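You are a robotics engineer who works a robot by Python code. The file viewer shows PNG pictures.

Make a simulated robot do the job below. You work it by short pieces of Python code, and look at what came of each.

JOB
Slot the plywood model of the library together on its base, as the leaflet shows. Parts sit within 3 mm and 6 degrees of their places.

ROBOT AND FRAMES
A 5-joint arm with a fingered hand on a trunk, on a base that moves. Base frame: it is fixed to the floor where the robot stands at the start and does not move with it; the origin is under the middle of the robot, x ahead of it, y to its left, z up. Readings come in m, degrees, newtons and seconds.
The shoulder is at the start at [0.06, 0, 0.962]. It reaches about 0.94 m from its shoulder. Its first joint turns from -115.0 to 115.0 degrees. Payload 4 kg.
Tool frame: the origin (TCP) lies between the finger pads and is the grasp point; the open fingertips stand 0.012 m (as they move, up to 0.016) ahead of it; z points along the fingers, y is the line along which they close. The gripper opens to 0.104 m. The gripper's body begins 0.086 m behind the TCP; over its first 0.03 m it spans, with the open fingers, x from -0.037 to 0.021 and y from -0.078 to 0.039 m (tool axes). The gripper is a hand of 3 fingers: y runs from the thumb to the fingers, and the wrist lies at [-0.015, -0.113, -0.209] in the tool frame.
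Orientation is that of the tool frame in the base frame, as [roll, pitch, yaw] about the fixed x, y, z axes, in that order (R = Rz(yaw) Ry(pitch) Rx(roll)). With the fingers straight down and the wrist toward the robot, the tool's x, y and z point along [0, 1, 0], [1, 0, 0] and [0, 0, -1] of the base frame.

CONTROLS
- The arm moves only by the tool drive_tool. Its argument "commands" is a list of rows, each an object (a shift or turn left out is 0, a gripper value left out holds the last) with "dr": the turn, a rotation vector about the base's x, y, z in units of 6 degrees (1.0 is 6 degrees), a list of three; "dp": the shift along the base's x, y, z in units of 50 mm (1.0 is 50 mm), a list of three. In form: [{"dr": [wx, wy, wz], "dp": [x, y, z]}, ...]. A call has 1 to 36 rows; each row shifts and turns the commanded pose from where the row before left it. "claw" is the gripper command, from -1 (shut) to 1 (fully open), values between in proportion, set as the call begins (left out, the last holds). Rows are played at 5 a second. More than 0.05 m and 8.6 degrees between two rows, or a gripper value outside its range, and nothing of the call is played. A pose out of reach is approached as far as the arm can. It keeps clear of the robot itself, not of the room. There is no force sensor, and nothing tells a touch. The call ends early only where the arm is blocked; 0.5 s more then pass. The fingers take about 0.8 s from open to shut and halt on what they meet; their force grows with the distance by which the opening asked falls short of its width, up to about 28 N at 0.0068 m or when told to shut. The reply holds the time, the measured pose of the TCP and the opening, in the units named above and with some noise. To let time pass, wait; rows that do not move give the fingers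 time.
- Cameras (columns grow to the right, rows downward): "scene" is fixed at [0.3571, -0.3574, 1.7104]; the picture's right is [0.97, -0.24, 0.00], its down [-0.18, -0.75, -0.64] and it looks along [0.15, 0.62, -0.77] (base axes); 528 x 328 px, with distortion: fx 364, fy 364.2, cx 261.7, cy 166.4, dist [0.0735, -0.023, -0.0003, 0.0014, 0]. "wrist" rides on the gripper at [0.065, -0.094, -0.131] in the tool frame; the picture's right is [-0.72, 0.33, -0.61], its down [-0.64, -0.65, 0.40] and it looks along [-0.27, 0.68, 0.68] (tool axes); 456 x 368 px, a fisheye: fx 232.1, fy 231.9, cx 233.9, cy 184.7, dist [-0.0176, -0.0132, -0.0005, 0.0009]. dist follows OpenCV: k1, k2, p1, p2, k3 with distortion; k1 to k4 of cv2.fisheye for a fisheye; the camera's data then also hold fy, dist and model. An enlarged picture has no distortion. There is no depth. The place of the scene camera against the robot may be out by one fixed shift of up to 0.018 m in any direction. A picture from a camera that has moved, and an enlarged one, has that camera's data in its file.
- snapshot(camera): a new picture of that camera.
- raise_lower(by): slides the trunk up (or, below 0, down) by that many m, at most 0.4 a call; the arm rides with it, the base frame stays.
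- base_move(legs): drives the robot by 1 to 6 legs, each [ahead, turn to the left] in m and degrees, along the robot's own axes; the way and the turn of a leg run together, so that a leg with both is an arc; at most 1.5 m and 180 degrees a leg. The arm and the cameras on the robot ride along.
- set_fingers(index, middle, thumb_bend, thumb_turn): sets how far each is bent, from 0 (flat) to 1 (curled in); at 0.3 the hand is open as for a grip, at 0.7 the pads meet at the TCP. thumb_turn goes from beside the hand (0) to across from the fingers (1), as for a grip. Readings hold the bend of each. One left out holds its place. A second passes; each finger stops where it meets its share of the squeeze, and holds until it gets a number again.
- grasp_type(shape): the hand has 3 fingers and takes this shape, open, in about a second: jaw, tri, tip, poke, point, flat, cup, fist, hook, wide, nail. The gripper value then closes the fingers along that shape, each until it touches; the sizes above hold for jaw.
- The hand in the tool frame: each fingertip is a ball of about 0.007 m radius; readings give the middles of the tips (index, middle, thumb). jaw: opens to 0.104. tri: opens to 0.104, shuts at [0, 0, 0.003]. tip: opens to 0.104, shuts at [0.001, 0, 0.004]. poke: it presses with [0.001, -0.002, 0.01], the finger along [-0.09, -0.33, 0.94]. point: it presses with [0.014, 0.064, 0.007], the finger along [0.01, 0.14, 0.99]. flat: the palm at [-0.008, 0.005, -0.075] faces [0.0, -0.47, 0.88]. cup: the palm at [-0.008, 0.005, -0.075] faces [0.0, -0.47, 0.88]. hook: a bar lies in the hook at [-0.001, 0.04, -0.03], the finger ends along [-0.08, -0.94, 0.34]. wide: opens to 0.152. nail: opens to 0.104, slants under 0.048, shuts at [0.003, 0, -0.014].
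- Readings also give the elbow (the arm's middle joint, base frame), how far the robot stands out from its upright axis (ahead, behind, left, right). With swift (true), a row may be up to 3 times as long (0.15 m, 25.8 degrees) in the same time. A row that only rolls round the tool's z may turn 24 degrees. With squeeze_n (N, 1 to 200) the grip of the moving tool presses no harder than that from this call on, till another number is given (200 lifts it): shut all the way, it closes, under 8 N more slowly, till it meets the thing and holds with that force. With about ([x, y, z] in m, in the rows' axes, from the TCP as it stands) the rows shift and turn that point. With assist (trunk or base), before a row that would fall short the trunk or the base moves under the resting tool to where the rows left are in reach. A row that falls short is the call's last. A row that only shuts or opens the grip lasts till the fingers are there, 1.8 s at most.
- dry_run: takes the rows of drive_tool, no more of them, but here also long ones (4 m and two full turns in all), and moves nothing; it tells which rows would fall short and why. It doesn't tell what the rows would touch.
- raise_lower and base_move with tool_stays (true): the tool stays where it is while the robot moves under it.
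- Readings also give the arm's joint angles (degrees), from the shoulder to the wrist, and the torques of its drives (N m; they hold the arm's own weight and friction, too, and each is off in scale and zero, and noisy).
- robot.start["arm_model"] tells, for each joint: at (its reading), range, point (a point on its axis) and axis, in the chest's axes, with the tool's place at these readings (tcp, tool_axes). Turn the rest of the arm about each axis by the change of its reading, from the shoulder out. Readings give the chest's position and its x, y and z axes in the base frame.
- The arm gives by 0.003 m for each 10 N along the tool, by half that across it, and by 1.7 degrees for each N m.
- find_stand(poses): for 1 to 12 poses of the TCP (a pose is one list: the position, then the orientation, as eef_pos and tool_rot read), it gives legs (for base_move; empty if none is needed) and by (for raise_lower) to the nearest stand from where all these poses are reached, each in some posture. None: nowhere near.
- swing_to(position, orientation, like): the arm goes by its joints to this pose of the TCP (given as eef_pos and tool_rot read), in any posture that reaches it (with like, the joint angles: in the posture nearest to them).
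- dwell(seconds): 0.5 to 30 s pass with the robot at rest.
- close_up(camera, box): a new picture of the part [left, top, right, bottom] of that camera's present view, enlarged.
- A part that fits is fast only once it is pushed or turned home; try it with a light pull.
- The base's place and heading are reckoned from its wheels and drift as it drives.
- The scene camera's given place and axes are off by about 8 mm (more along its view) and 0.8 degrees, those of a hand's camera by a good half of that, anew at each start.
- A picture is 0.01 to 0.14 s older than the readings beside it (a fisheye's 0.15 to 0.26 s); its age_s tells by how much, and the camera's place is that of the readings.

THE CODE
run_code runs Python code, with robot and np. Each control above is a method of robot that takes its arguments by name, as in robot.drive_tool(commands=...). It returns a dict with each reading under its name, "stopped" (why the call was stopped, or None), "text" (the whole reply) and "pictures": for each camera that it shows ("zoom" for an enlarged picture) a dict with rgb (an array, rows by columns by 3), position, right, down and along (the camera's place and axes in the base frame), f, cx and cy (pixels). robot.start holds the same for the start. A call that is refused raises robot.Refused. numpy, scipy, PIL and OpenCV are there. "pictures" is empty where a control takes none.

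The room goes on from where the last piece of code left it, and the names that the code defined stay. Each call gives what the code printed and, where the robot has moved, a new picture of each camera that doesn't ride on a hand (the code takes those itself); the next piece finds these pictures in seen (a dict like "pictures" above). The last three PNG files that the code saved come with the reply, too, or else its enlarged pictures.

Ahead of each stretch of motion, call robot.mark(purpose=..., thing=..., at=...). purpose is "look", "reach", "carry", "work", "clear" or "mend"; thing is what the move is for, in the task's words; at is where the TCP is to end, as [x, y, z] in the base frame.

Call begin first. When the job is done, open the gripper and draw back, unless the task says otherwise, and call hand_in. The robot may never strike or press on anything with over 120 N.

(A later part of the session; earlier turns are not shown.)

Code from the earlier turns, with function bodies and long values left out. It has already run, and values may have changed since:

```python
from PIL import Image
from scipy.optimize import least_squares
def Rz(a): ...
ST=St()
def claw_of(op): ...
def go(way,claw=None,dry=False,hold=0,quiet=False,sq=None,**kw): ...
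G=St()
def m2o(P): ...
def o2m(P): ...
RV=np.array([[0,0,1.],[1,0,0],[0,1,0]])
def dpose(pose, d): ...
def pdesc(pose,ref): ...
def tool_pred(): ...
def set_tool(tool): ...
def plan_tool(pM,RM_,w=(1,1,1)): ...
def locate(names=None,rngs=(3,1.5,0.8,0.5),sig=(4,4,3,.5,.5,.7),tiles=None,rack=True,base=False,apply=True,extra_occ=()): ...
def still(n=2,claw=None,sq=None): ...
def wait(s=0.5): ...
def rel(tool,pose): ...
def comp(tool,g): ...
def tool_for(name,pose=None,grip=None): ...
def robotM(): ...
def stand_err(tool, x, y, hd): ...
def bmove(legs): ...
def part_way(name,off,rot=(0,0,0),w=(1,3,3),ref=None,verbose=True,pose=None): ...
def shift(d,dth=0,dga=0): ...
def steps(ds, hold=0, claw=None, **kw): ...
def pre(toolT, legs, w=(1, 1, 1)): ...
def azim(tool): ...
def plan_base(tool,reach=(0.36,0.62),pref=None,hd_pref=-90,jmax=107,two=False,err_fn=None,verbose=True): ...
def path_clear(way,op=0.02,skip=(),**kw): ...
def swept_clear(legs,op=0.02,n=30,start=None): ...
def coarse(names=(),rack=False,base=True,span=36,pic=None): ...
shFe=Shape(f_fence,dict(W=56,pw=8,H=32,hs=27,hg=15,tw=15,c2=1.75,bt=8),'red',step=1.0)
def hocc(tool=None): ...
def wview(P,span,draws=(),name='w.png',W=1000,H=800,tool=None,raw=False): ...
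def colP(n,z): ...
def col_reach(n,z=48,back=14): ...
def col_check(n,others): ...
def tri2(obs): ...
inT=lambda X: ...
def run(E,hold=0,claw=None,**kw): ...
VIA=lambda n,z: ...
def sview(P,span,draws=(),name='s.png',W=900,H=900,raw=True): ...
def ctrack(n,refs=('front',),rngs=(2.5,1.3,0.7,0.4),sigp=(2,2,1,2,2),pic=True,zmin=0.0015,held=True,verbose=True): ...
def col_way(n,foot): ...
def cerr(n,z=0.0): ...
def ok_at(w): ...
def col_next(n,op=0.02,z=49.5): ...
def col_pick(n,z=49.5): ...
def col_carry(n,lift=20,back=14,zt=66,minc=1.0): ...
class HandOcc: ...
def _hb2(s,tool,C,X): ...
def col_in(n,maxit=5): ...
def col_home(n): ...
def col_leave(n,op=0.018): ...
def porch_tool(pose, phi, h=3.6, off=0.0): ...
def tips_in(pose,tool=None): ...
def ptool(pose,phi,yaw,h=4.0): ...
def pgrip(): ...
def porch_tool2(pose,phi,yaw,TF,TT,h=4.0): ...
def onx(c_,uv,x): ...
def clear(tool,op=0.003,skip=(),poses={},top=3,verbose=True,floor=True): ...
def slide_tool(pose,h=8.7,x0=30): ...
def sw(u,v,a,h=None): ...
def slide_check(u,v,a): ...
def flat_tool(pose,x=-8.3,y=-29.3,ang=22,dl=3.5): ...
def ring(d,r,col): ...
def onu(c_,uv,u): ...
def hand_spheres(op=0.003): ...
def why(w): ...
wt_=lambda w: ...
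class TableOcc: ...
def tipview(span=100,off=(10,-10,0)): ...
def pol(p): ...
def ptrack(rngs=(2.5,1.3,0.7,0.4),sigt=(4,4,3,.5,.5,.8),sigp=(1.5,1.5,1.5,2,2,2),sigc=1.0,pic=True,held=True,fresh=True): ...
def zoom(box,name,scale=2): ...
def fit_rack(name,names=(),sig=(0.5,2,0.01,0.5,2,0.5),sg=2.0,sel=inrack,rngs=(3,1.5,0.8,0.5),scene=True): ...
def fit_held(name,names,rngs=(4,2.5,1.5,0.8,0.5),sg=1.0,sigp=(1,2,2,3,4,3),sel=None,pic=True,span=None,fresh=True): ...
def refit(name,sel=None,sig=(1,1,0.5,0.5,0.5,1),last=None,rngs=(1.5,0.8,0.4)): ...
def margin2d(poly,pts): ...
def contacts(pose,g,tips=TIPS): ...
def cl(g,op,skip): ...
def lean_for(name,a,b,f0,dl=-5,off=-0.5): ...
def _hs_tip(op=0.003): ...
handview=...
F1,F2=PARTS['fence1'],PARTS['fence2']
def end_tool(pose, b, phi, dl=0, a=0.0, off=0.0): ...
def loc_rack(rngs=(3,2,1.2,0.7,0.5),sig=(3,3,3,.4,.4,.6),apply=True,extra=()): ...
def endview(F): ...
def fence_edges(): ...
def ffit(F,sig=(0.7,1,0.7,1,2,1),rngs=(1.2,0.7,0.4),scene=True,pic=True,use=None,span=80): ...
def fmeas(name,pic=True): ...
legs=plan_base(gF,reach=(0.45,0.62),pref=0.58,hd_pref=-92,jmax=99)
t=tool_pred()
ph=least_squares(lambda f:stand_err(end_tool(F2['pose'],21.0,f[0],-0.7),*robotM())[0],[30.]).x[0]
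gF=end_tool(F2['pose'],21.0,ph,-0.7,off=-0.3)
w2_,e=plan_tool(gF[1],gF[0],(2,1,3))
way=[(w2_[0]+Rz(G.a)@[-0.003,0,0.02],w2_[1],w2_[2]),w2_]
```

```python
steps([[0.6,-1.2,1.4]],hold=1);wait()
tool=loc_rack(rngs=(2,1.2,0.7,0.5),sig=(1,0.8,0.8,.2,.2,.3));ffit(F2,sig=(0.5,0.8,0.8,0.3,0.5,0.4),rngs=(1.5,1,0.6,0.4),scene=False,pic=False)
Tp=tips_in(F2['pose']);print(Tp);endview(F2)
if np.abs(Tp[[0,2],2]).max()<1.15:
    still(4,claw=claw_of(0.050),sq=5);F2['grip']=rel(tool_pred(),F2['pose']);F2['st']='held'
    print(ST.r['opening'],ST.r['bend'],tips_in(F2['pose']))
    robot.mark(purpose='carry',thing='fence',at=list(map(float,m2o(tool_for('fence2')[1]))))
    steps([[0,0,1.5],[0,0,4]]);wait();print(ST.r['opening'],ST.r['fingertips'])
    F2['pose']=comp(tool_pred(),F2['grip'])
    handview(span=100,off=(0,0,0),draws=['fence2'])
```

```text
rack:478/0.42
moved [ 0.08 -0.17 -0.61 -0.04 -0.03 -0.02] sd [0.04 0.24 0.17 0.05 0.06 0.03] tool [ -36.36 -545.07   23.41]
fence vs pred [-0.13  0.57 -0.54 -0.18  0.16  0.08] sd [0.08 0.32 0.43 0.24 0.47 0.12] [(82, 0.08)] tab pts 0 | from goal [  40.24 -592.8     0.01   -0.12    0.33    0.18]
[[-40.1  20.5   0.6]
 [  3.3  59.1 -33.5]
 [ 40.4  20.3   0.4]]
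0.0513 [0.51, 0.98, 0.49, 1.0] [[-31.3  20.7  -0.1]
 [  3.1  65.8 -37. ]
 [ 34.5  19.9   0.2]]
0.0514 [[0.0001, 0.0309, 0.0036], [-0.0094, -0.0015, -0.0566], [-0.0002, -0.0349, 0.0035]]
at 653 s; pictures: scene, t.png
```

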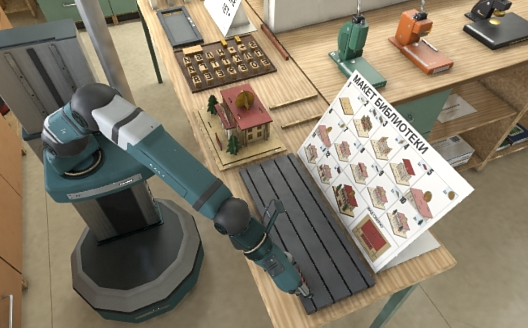

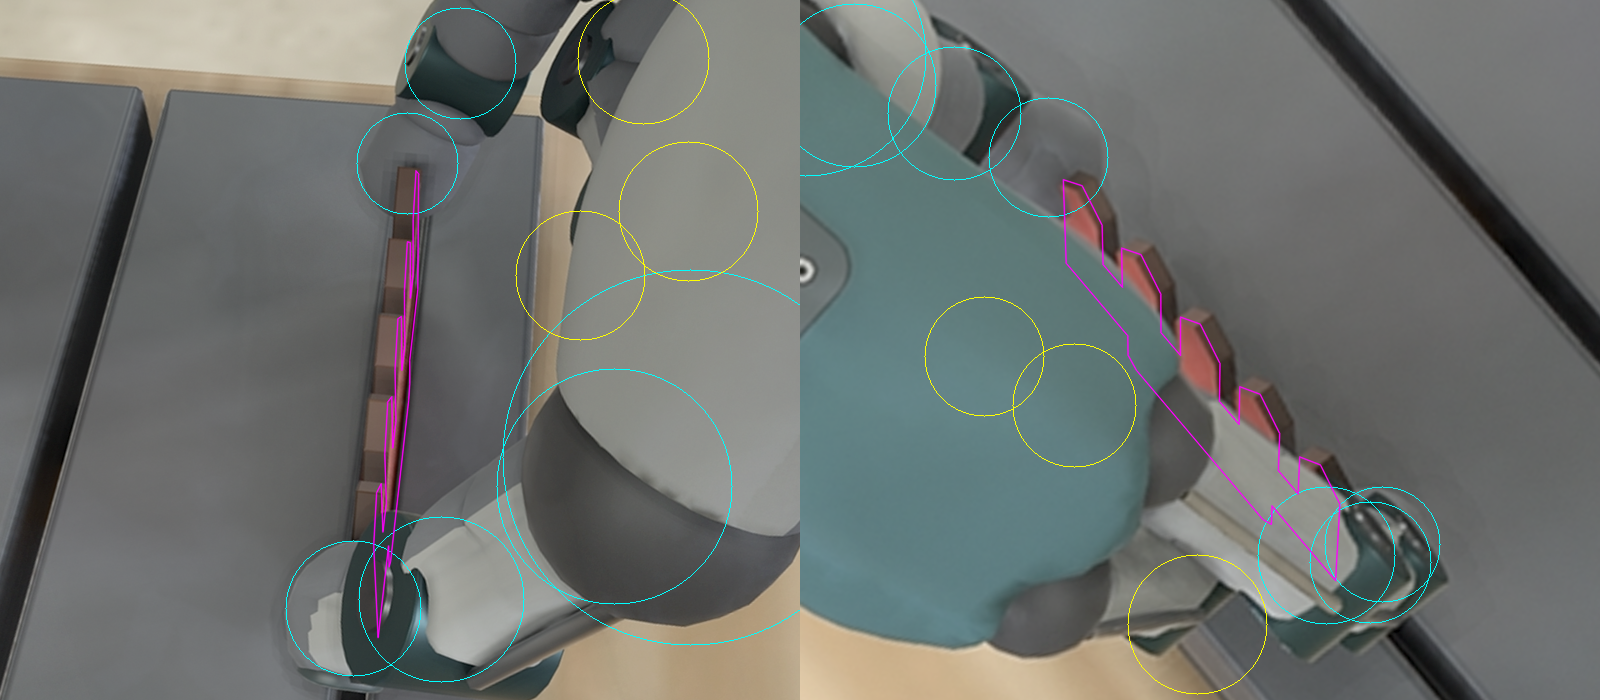

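```python
T_=tool_for('fence2');print(azim(T_));clear(T_,0.053,skip=['fence2']);clear(T_,0.063,skip=['fence2'])
legs=plan_base(T_,reach=(0.45,0.62),pref=0.54,hd_pref=-92,jmax=99)
hov=tool_for('fence2',dpose(F2['goal'],[-30,0,50,0,0,0]));w_=pre(hov,legs);print(o2m(w_[0]))
way=[shift([0,0,14]),shift([-6,3,34]),w_]
c1=path_clear(way[1:],0.053,blend=0.01);c2=swept_clear(legs,0.053,start=w_)
if c2>14:
    steps([[0,0,3],[0,0,9],[0,0,15]])
    go([shift([-6,3,18]),w_],v=0.025,blend=0.01,quiet=True);bmove(legs)
    tool=coarse(['porch','roof'],span=24)
    ffit(F2,sig=(0.8,1,0.8,1,3,2),rngs=(2,1.2,0.7,0.4))
    print('stand',stand_err(tool_for('fence2'),*robotM()));part_way('fence2',[0,0,10],w=(1.5,1,4))
```

```text
(np.float64(-56.81360478761626), np.float64(47.10406880850584))
  clearance [(8.2, 'treeB1', 'thumb0'), (12.9, 'base', 'thumb0'), (23.0, 'treeA1', 'thumb0')]
  clearance [(4.4, 'treeB1', 'thumb0'), (12.8, 'base', 'thumb0'), (19.9, 'fence1', 'index0')]
legs [[-0.548, 4.288]] cost 0.09 from [ -0.473   0.119 -90.275] to [ -0.491   0.667 -85.988] err,reach,J1 [  0.      0.529 -29.299] margins leg/table/back [0.494, 0.131, 0.169]
[-0.1362 -0.5272  0.0734]
   arm path hand clearance (15.0, [-37.0, -545.0, 32.0]) part (158.6, 'leaflet', [-37.0, -545.0, 32.0]) largest u -37
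   drive hand clearance (42.1, [-109.0, -67.0, 73.0]) part (31.4, 'fence1', [-109.0, -48.0, 73.0]) largest u -107
base planned [ -0.4909   0.667  -85.9876] reckoned [ -0.4884   0.6607 -86.6829]
t 659.8 p [0.3676 0.4427 0.9468] dp(mm) [ 3.8   1.7  -2.35] dR [-0.08  0.25  0.78] open 0.0515 J [-27.7, 26.1, 92.0, 14.7, 42.2] tq [-0.13, -18.94, -8.39, -0.76, -0.13] chest [-0.0446, 1.0446, 0.9642]
coarse shift [4.5 6.  0. ] peak 9095 next 5539
porch:199/0.41 roof:389/0.48 base:452/0.27
tool moved vs prediction [-0.77 -0.22  0.91  0.07  0.24  0.46] sd [0.02 0.03 0.03 0.01 0.01 0.01] 
 tool in M [-107.98   42.61   74.3 ] rot [ 21.87 -24.39 -89.3 ]
fence vs pred [ 0.04 -0.    0.28 -1.22 -0.74 -0.5 ] sd [0.04 0.41 0.52 0.34 0.12 0.12] [(94, 0.04), (22, 0.42)] tab pts 11 | from goal [-31.41  -5.75  51.16  -1.68   0.4   -1.86]
stand (np.float64(0.8007209998916096), np.float64(0.5299287088545006), np.float64(-29.431140270983292))
plan: off [0, 0, 10] orientation left over [-0.16  0.56 -0.04] th,ga 133.98 43.62
at 660 s; pictures: scene, t.png
```

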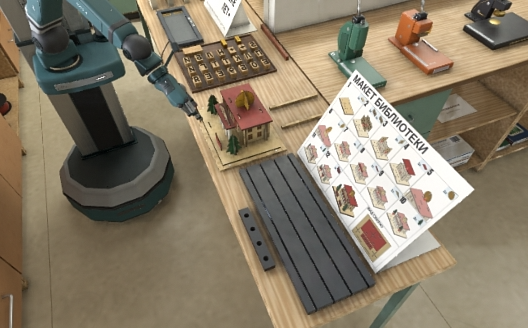

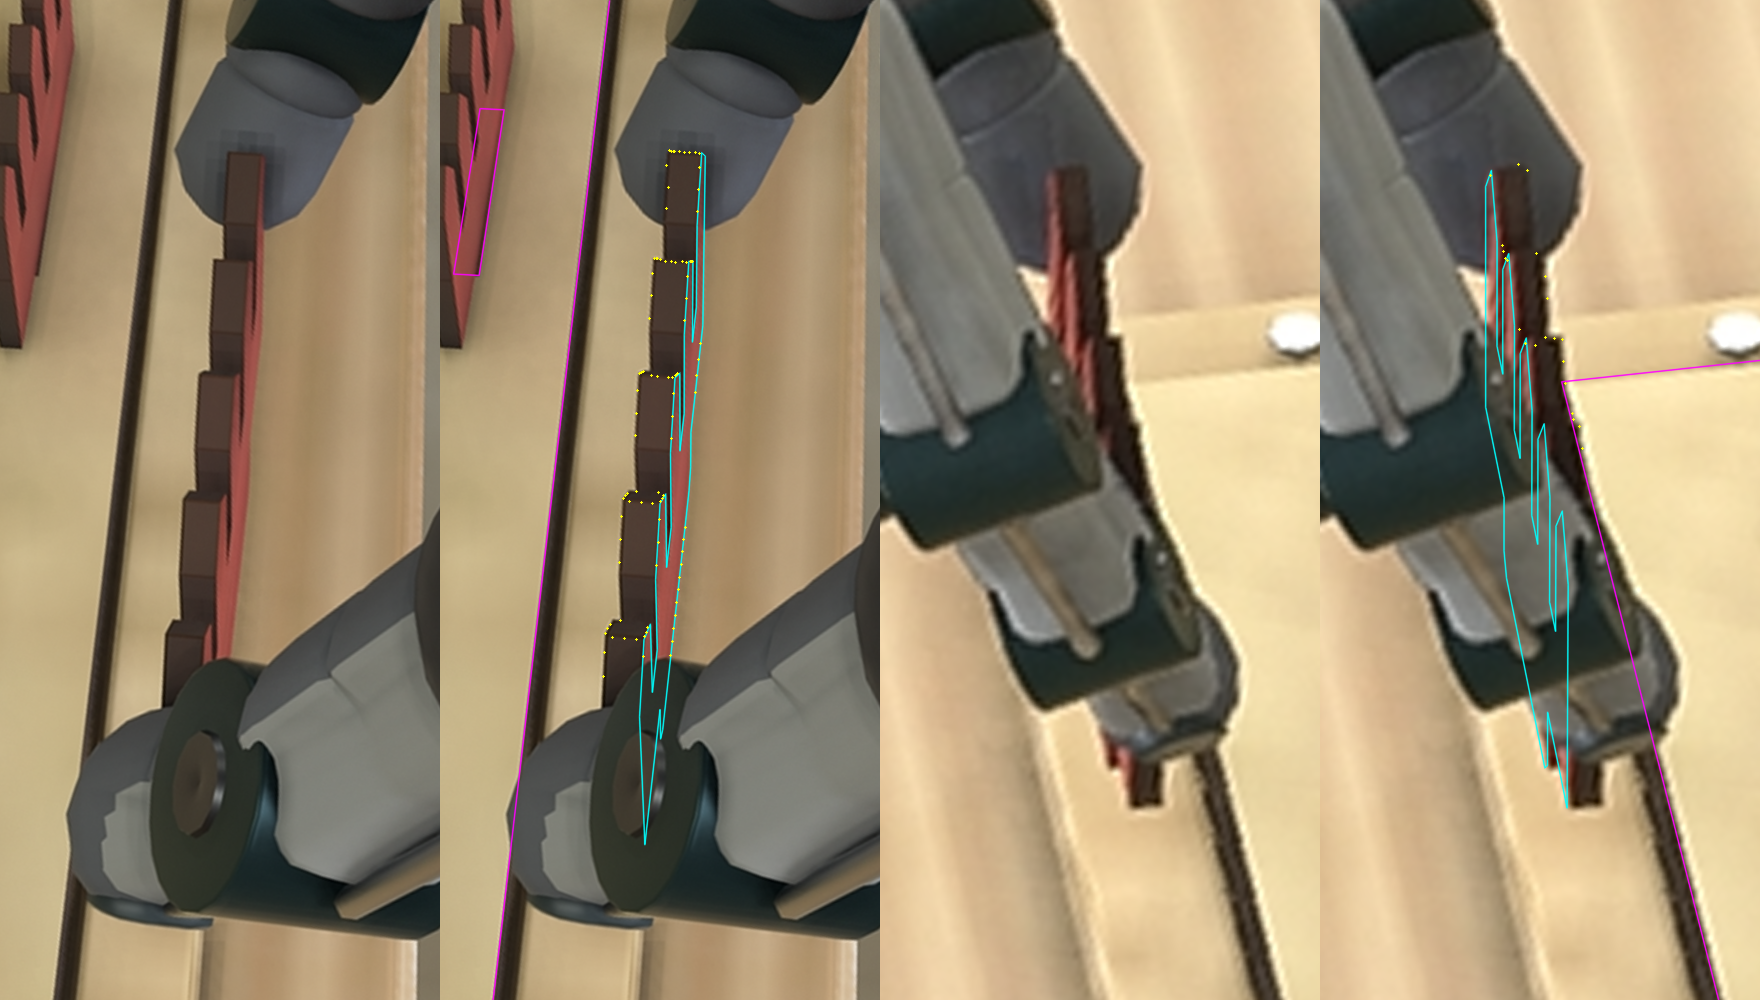

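```python
WF=(1.5,1,4)
way=[part_way('fence2',[-5,-1,22],w=WF,verbose=False),part_way('fence2',[0,0,11.2],w=WF)]
if path_clear(way,0.053,blend=0.008)>3:
    go(way,v=0.016,blend=0.008,quiet=True);d=fmeas('fence2')
```

```text
plan: off [0, 0, 11.2] orientation left over [-0.16  0.56 -0.04] th,ga 133.98 43.62
   arm path hand clearance (10.3, [-76.0, 48.0, 34.0]) part (19.0, 'treeB1', [-76.0, 48.0, 34.0]) largest u -76
porch:178/0.40 roof:376/0.14 base:63/0.34 tool moved vs prediction [-0.51 -1.45 -0.29 -0.11  0.13 -0.21] sd [0.0
fence vs pred [ 0.01 -0.09 -0.1   0.26 -0.    0.01] sd [0.03 0.19 0.25 0.23 0.12 0.12] [(93, 0.03), (9, 0.21)] tab pts 11 | from goal [-0.48 -1.47 10.8  -0.01  0.69 -0.23]
  offsets from goal at [(-13, -8, 0), (13, -8, 0)] : [[-0.62, -1.48, 10.8], [-0.52, -1.48, 10.79]]
at 662 s; pictures: scene, t.png
```

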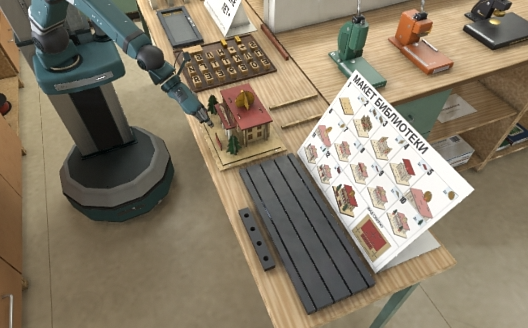

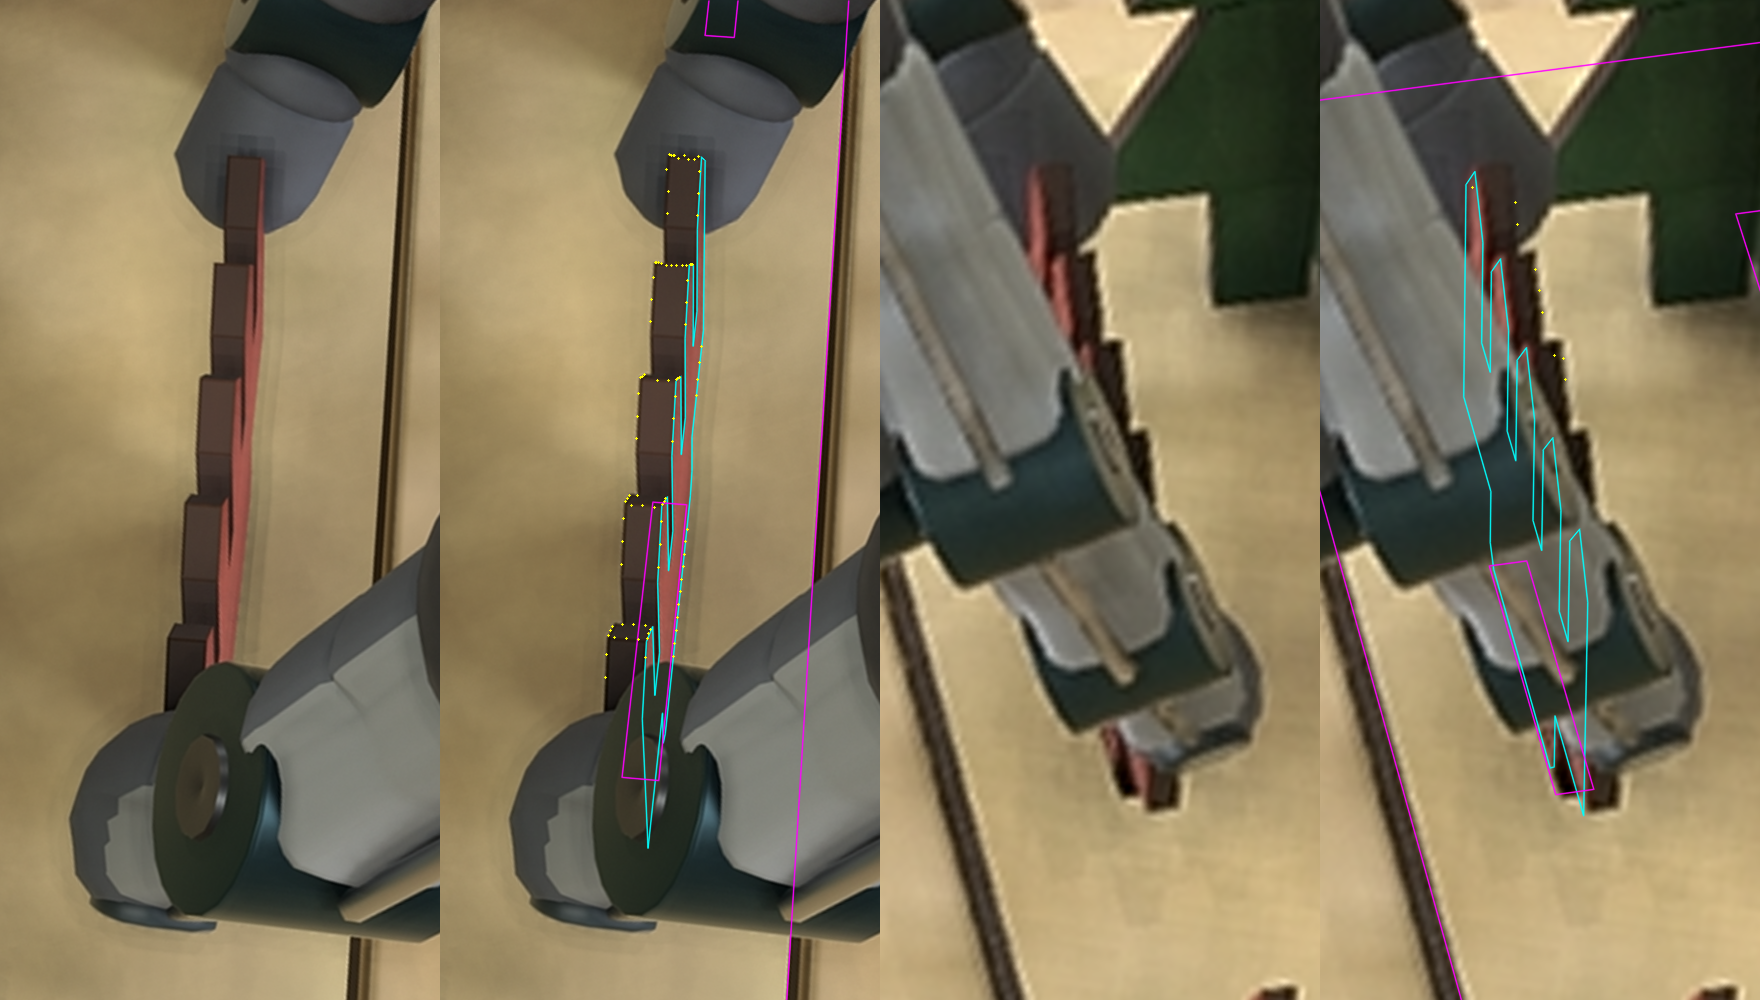

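```python
steps([[0.6,1.1,-1.6]],hold=1);d=fmeas('fence2')
```

```text
porch:184/0.31 roof:375/0.10 base:83/0.17 tool moved vs prediction [-0.7   0.56  0.   -0.   -0.04 -0.09] sd [0.0
fence vs pred [ 0.   -0.06 -0.09  0.01  0.   -0.01] sd [0.03 0.18 0.24 0.23 0.12 0.11] [(95, 0.03), (11, 0.18)] tab pts 11 | from goal [-0.56  0.12  9.12 -0.01  0.65 -0.24]
  offsets from goal at [(-13, -8, 0), (13, -8, 0)] : [[-0.71, 0.12, 9.12], [-0.6, 0.12, 9.11]]
at 663 s; pictures: scene, t.png
```

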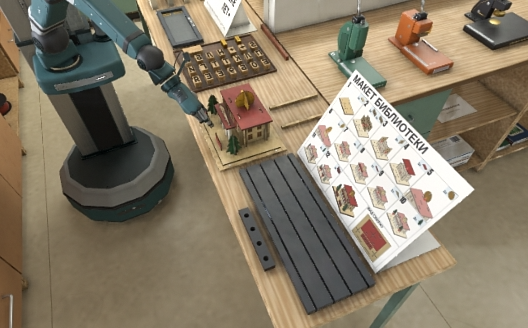

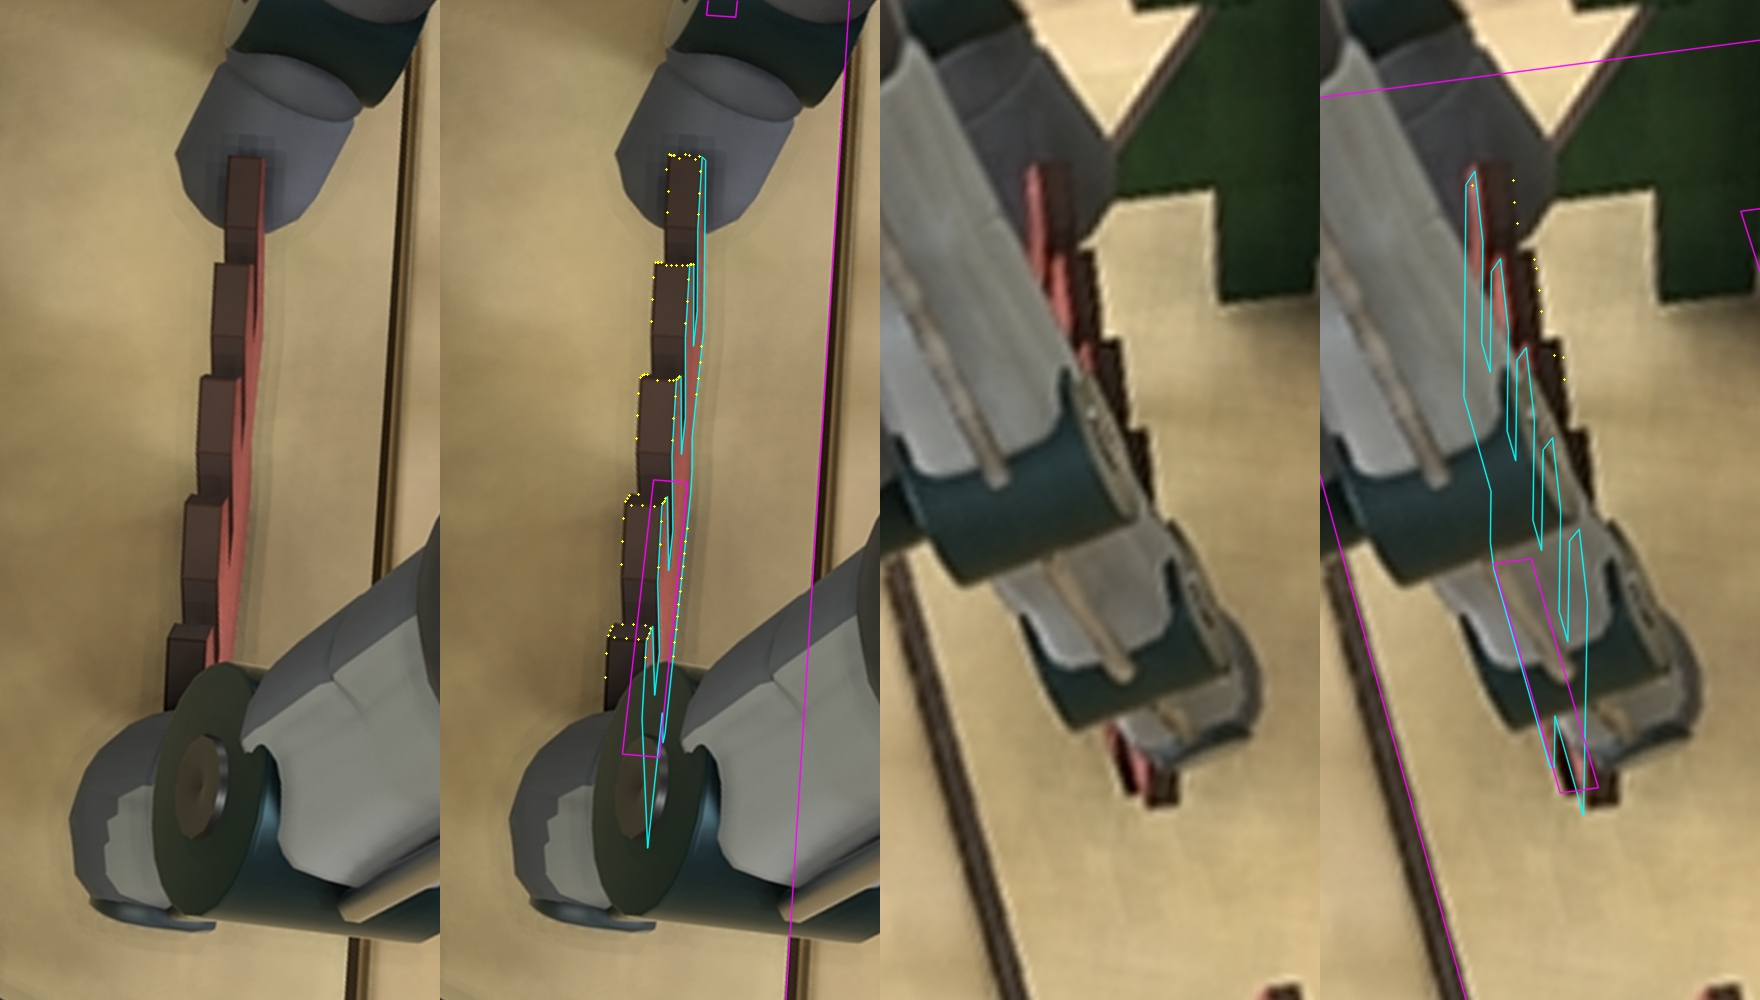

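```python
steps([[0.6,-0.2,0]],hold=1);d=fmeas('fence2')
```

```text
porch:181/0.31 roof:375/0.11 base:93/0.12 tool moved vs prediction [ 0.42 -0.18  0.9   0.02 -0.01 -0.  ] sd [0.0
fence vs pred [-0.01 -0.06 -0.09  0.05  0.04 -0.01] sd [0.03 0.18 0.24 0.23 0.12 0.11] [(94, 0.03), (11, 0.19)] tab pts 11 | from goal [ 0.43 -0.28  9.92  0.07  0.68 -0.22]
  offsets from goal at [(-13, -8, 0), (13, -8, 0)] : [[0.29, -0.27, 9.91], [0.39, -0.27, 9.94]]
at 664 s; pictures: scene, t.png
```

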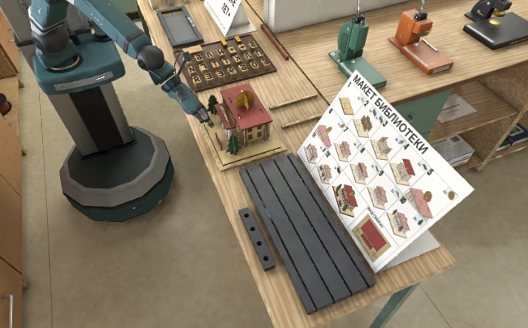

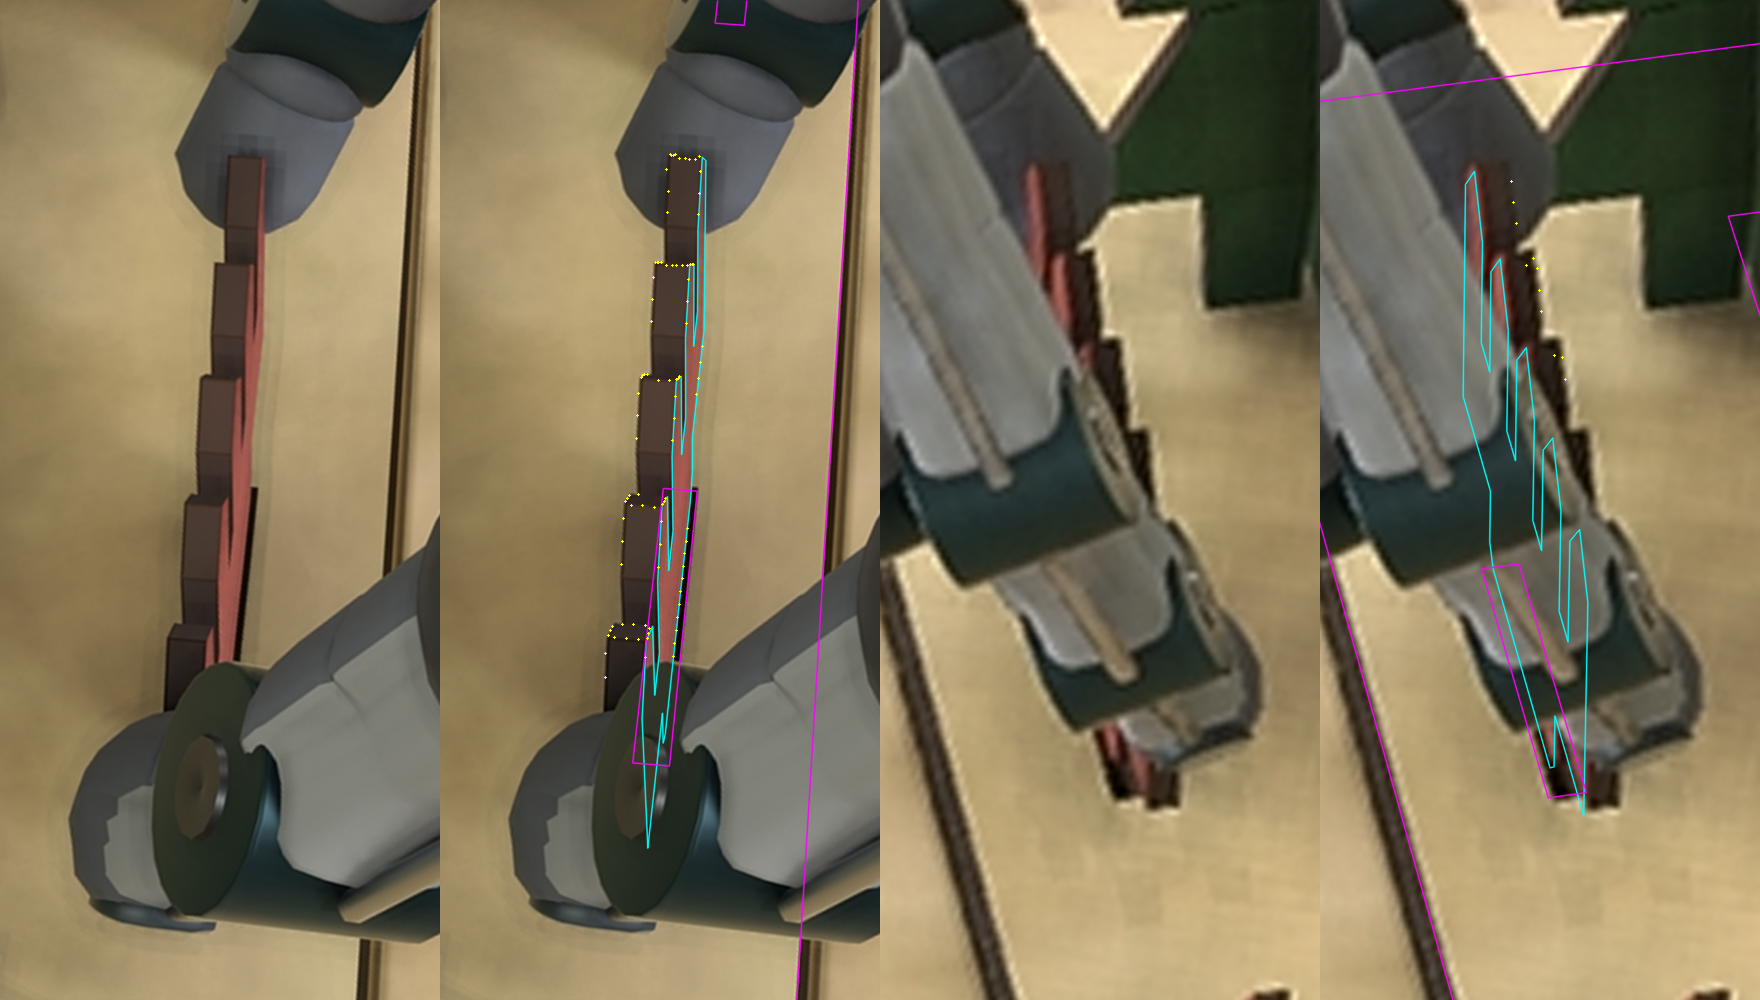

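```python
steps([[-0.1,0,-1.5],[-0.1,0,-3.7]]);d=fmeas('fence2')
```

```text
porch:179/0.34 roof:375/0.11 base:103/0.11 tool moved vs prediction [ 0.34 -0.18 -0.05 -0.01 -0.03  0.04] sd [0.0
fence vs pred [ 0.03 -0.04 -0.06 -0.06  0.06 -0.02] sd [0.04 0.18 0.24 0.23 0.27 0.13] [(83, 0.04), (15, 0.23)] tab pts 0 | from goal [ 0.69 -0.52  6.12  0.    0.72 -0.21]
  offsets from goal at [(-13, -8, 0), (13, -8, 0)] : [[0.54, -0.52, 6.12], [0.64, -0.52, 6.12]]
at 665 s; pictures: scene, t.png
```

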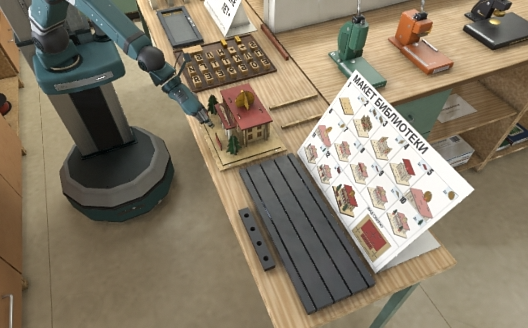

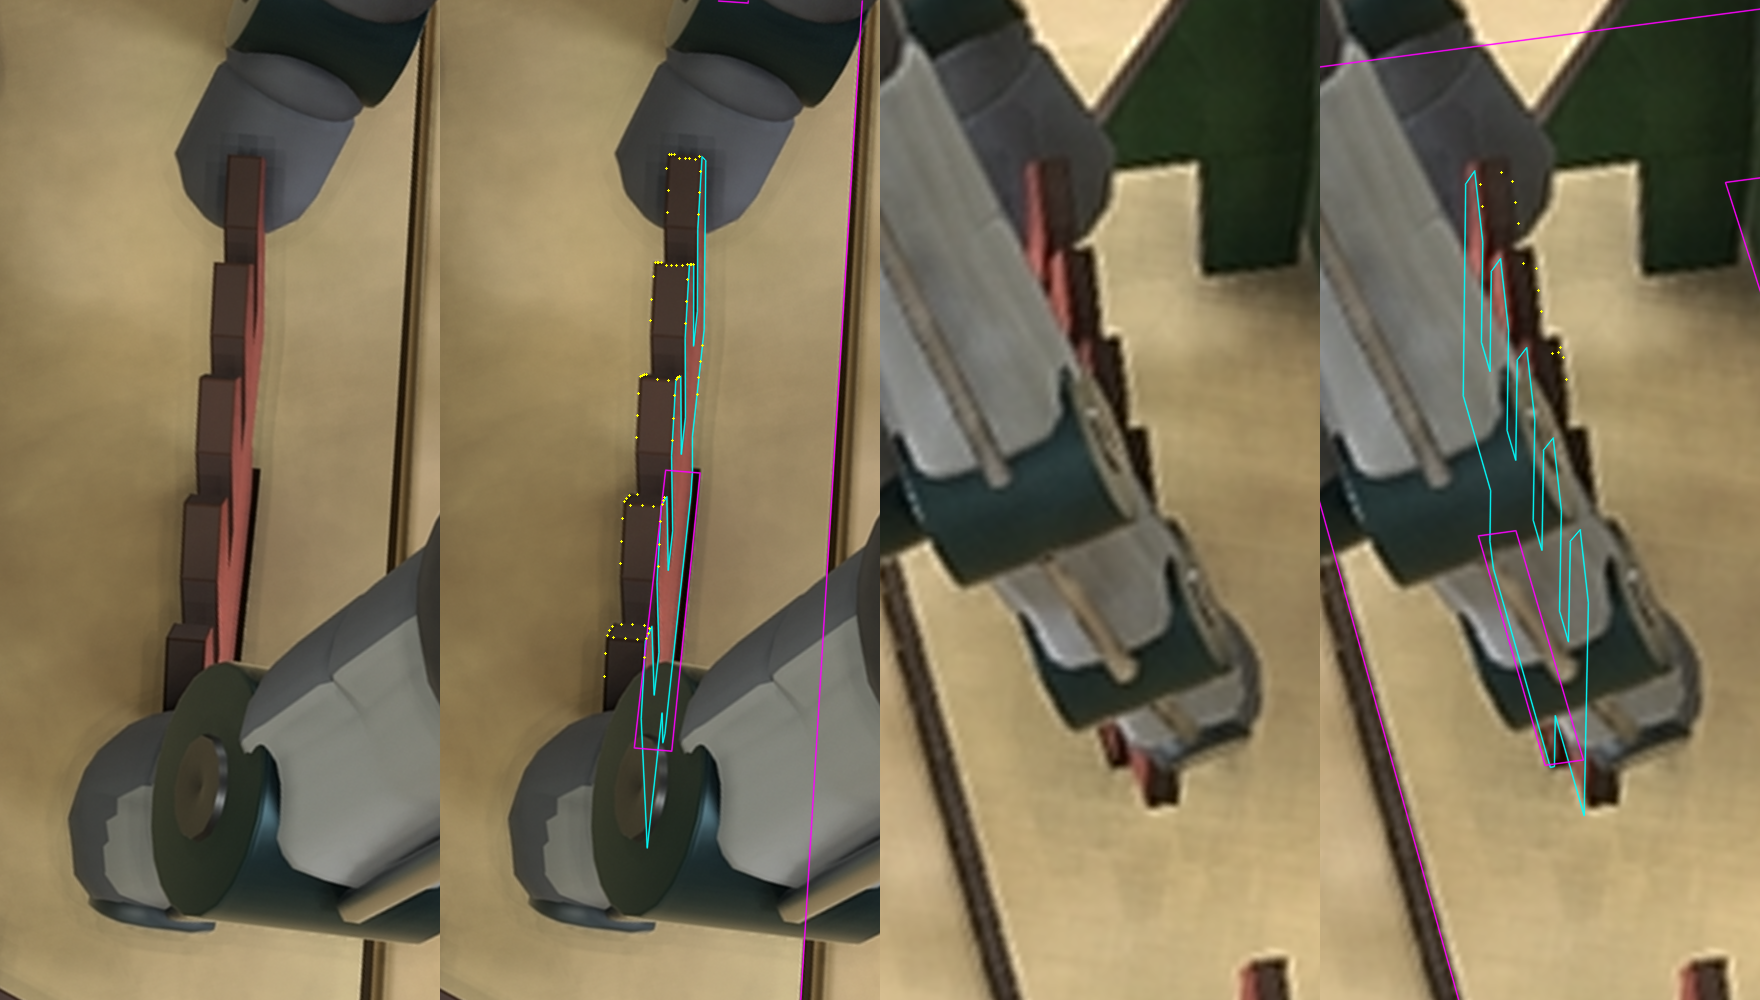

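```python
steps([[-0.6,0.1,-0.5],[-0.7,0.1,-2.2]]);d=fmeas('fence2')
```

```text
porch:192/0.33 roof:370/0.11 base:60/0.14 tool moved vs prediction [ 0.31  0.94 -1.   -0.01 -0.01  0.08] sd [0.0
fence vs pred [ 0.11 -0.75  0.31 -0.56  1.13 -0.12] sd [0.04 0.19 0.24 0.23 0.27 0.12] [(83, 0.03), (7, 0.24)] tab pts 0 | from goal [-0.   -0.44  3.24 -0.56  1.84 -0.29]
  offsets from goal at [(-13, -8, 0), (13, -8, 0)] : [[-0.32, -0.51, 3.37], [-0.2, -0.51, 3.12]]
at 666 s; pictures: scene, t.png
```

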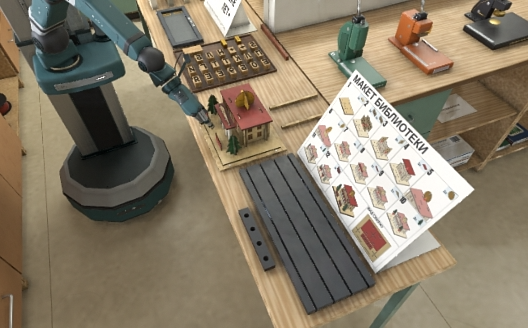

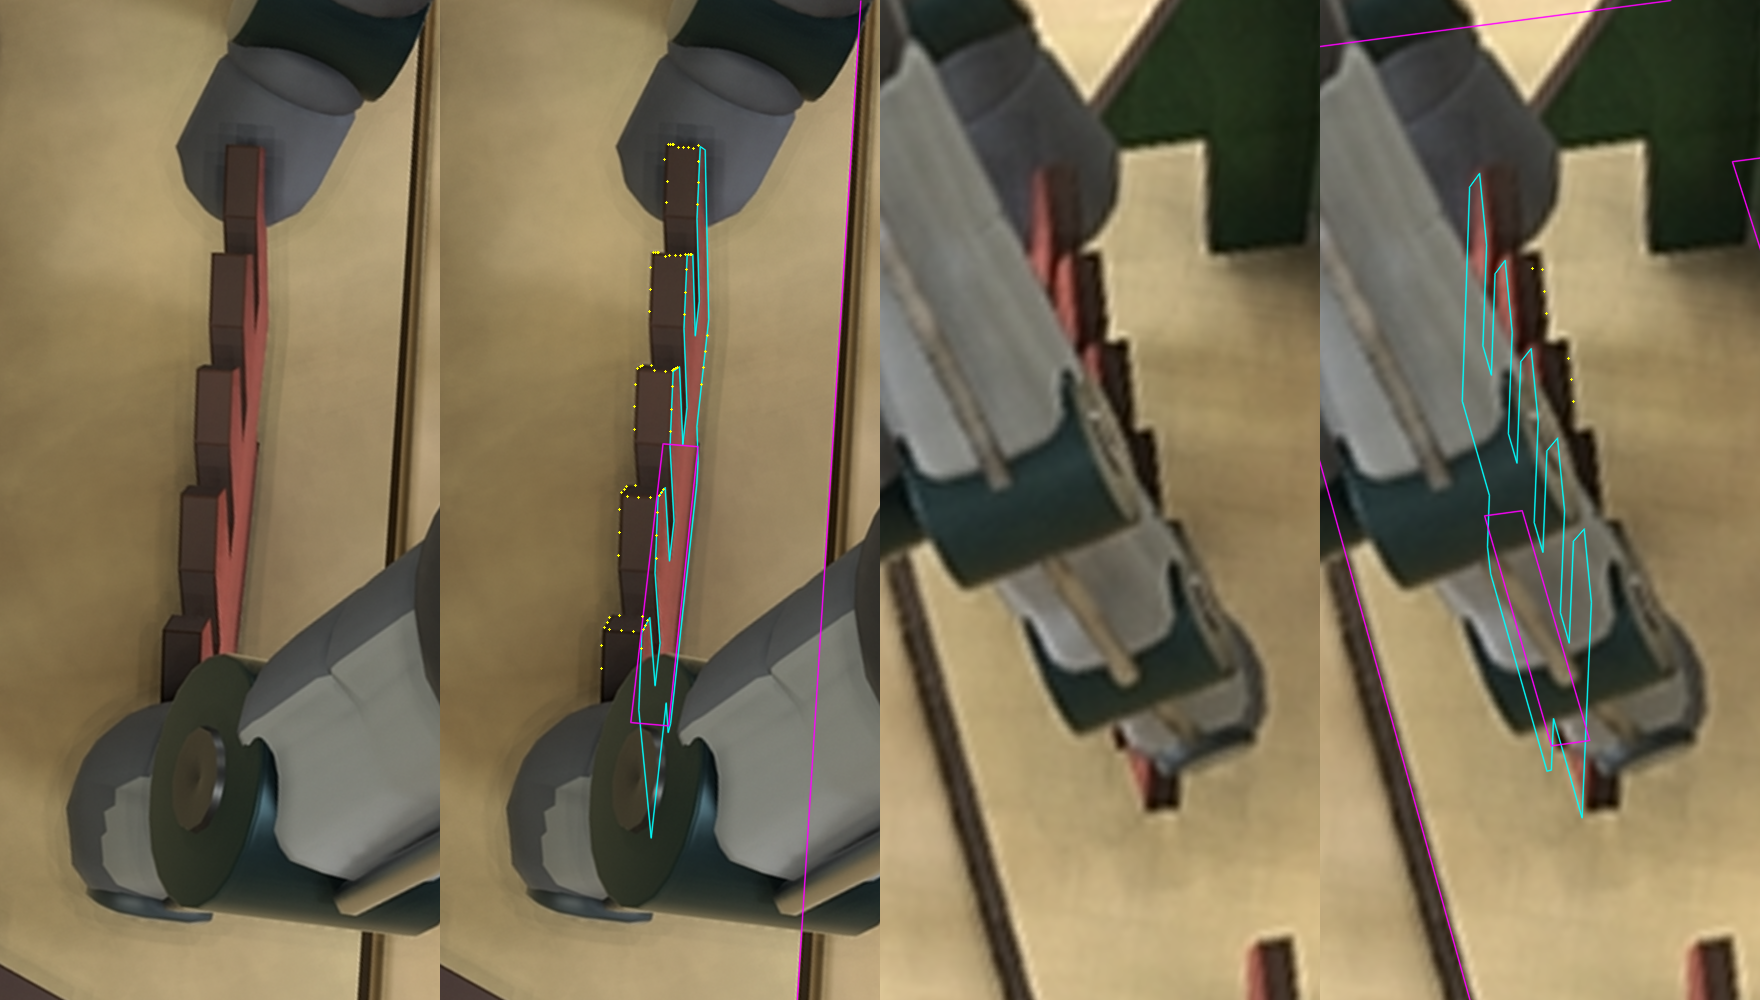

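```python
steps([[-0.3,-0.1,-1.9],[-0.5,-0.2,-3.8]],hold=1);d=fmeas('fence2')
t=tool_pred()
for op in(0.060,0.063,0.066):clear(t,op,skip=['fence2'])
```

```text
porch:180/0.24 roof:371/0.15 base:43/0.29 tool moved vs prediction [-0.21  0.46 -0.29 -0.02  0.01 -0.  ] sd [0.0
fence vs pred [-0.36 -0.75  0.23 -0.11 -1.24  0.56] sd [0.14 0.19 0.25 0.25 1.08 0.13] [(77, 0.04), (2, 0.24)] tab pts 0 | from goal [-0.62 -0.98 -0.63 -0.7   0.6   0.22]
  offsets from goal at [(-13, -8, 0), (13, -8, 0)] : [[-0.65, -1.08, -0.47], [-0.75, -1.08, -0.79]]
  clearance [(4.8, 'treeB1', 'thumb0'), (12.0, 'base', 'index0'), (21.4, 'fence1', 'index0')]
  clearance [(3.8, 'treeB1', 'thumb0'), (12.0, 'base', 'index0'), (20.3, 'fence1', 'index0')]
  clearance [(2.9, 'treeB1', 'thumb0'), (12.0, 'base', 'index0'), (19.2, 'fence1', 'index0')]
at 668 s; pictures: scene, t.png
```

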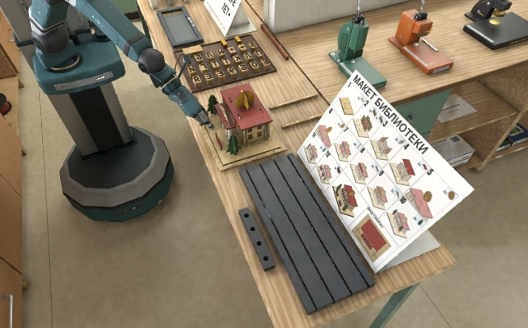

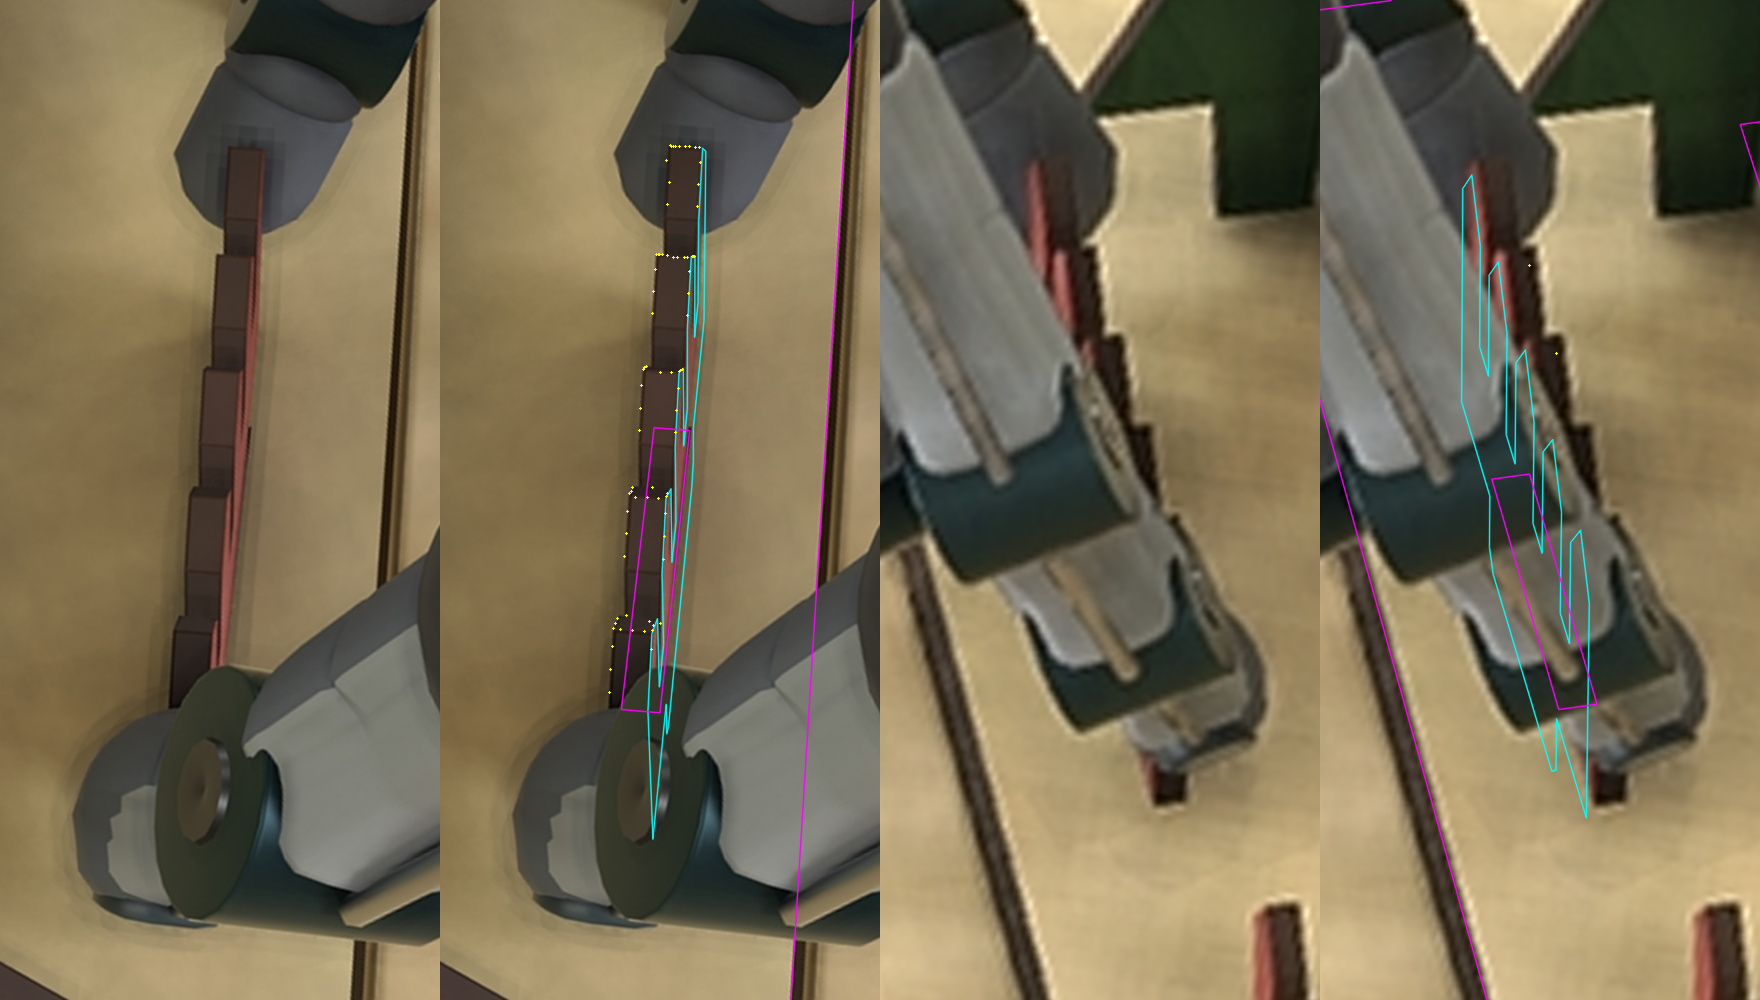

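```python
way1=[shift([-8,0,12]),shift([-32,0,42])];wf=shift([-115,25,135])
robot.mark(purpose='clear',thing='fence',at=[float(a) for a in wf[0]]);still(2,claw=claw_of(0.063));F2['st']='placed';F2['pose']=F2['goal']
if path_clear(way1,0.064,blend=0.01)>2:
    go(way1,v=0.026,blend=0.01,quiet=True)
    if path_clear([wf],0.104)>12:
        go([wf],claw=1.0,sq=200,v=0.035);wait()
        tool=locate(['porch','roof'],rack=False,base=True,extra_occ=hocc())
        c=wview((0,0,50),330,name='w.png',W=1300,H=1000)
        c=sview((0,0,50),300,name='s.png',W=1100,H=1000,raw=False)
```

```text
arm path hand clearance (4.1, [-79.0, 49.0, 26.0]) part None largest u -79
   arm path hand clearance (43.6, [-112.0, 49.0, 67.0]) part None largest u -112
t 672.5 p [0.2821 0.4719 1.0294] dp(mm) [ 3.19  4.04 -3.49] dR [-0.27  0.19  0.86] open 0.091 J [-22.4, 10.5, 99.6, 23.8, 43.2] tq [0.04, -14.54, -8.78, -0.79, -0.12] chest [-0.0447, 1.0446, 0.9642]
porch:212/0.38 roof:400/0.20 base:410/0.20
tool moved vs prediction [-0.11  0.87  0.06 -0.03 -0.16  0.24] sd [0.06 0.11 0.09 0.02 0.02 0.02] 
 tool in M [-192.     74.54  157.38] rot [ 21.92 -24.84 -95.37]
at 679 s; pictures: scene, w.png, s.png
```

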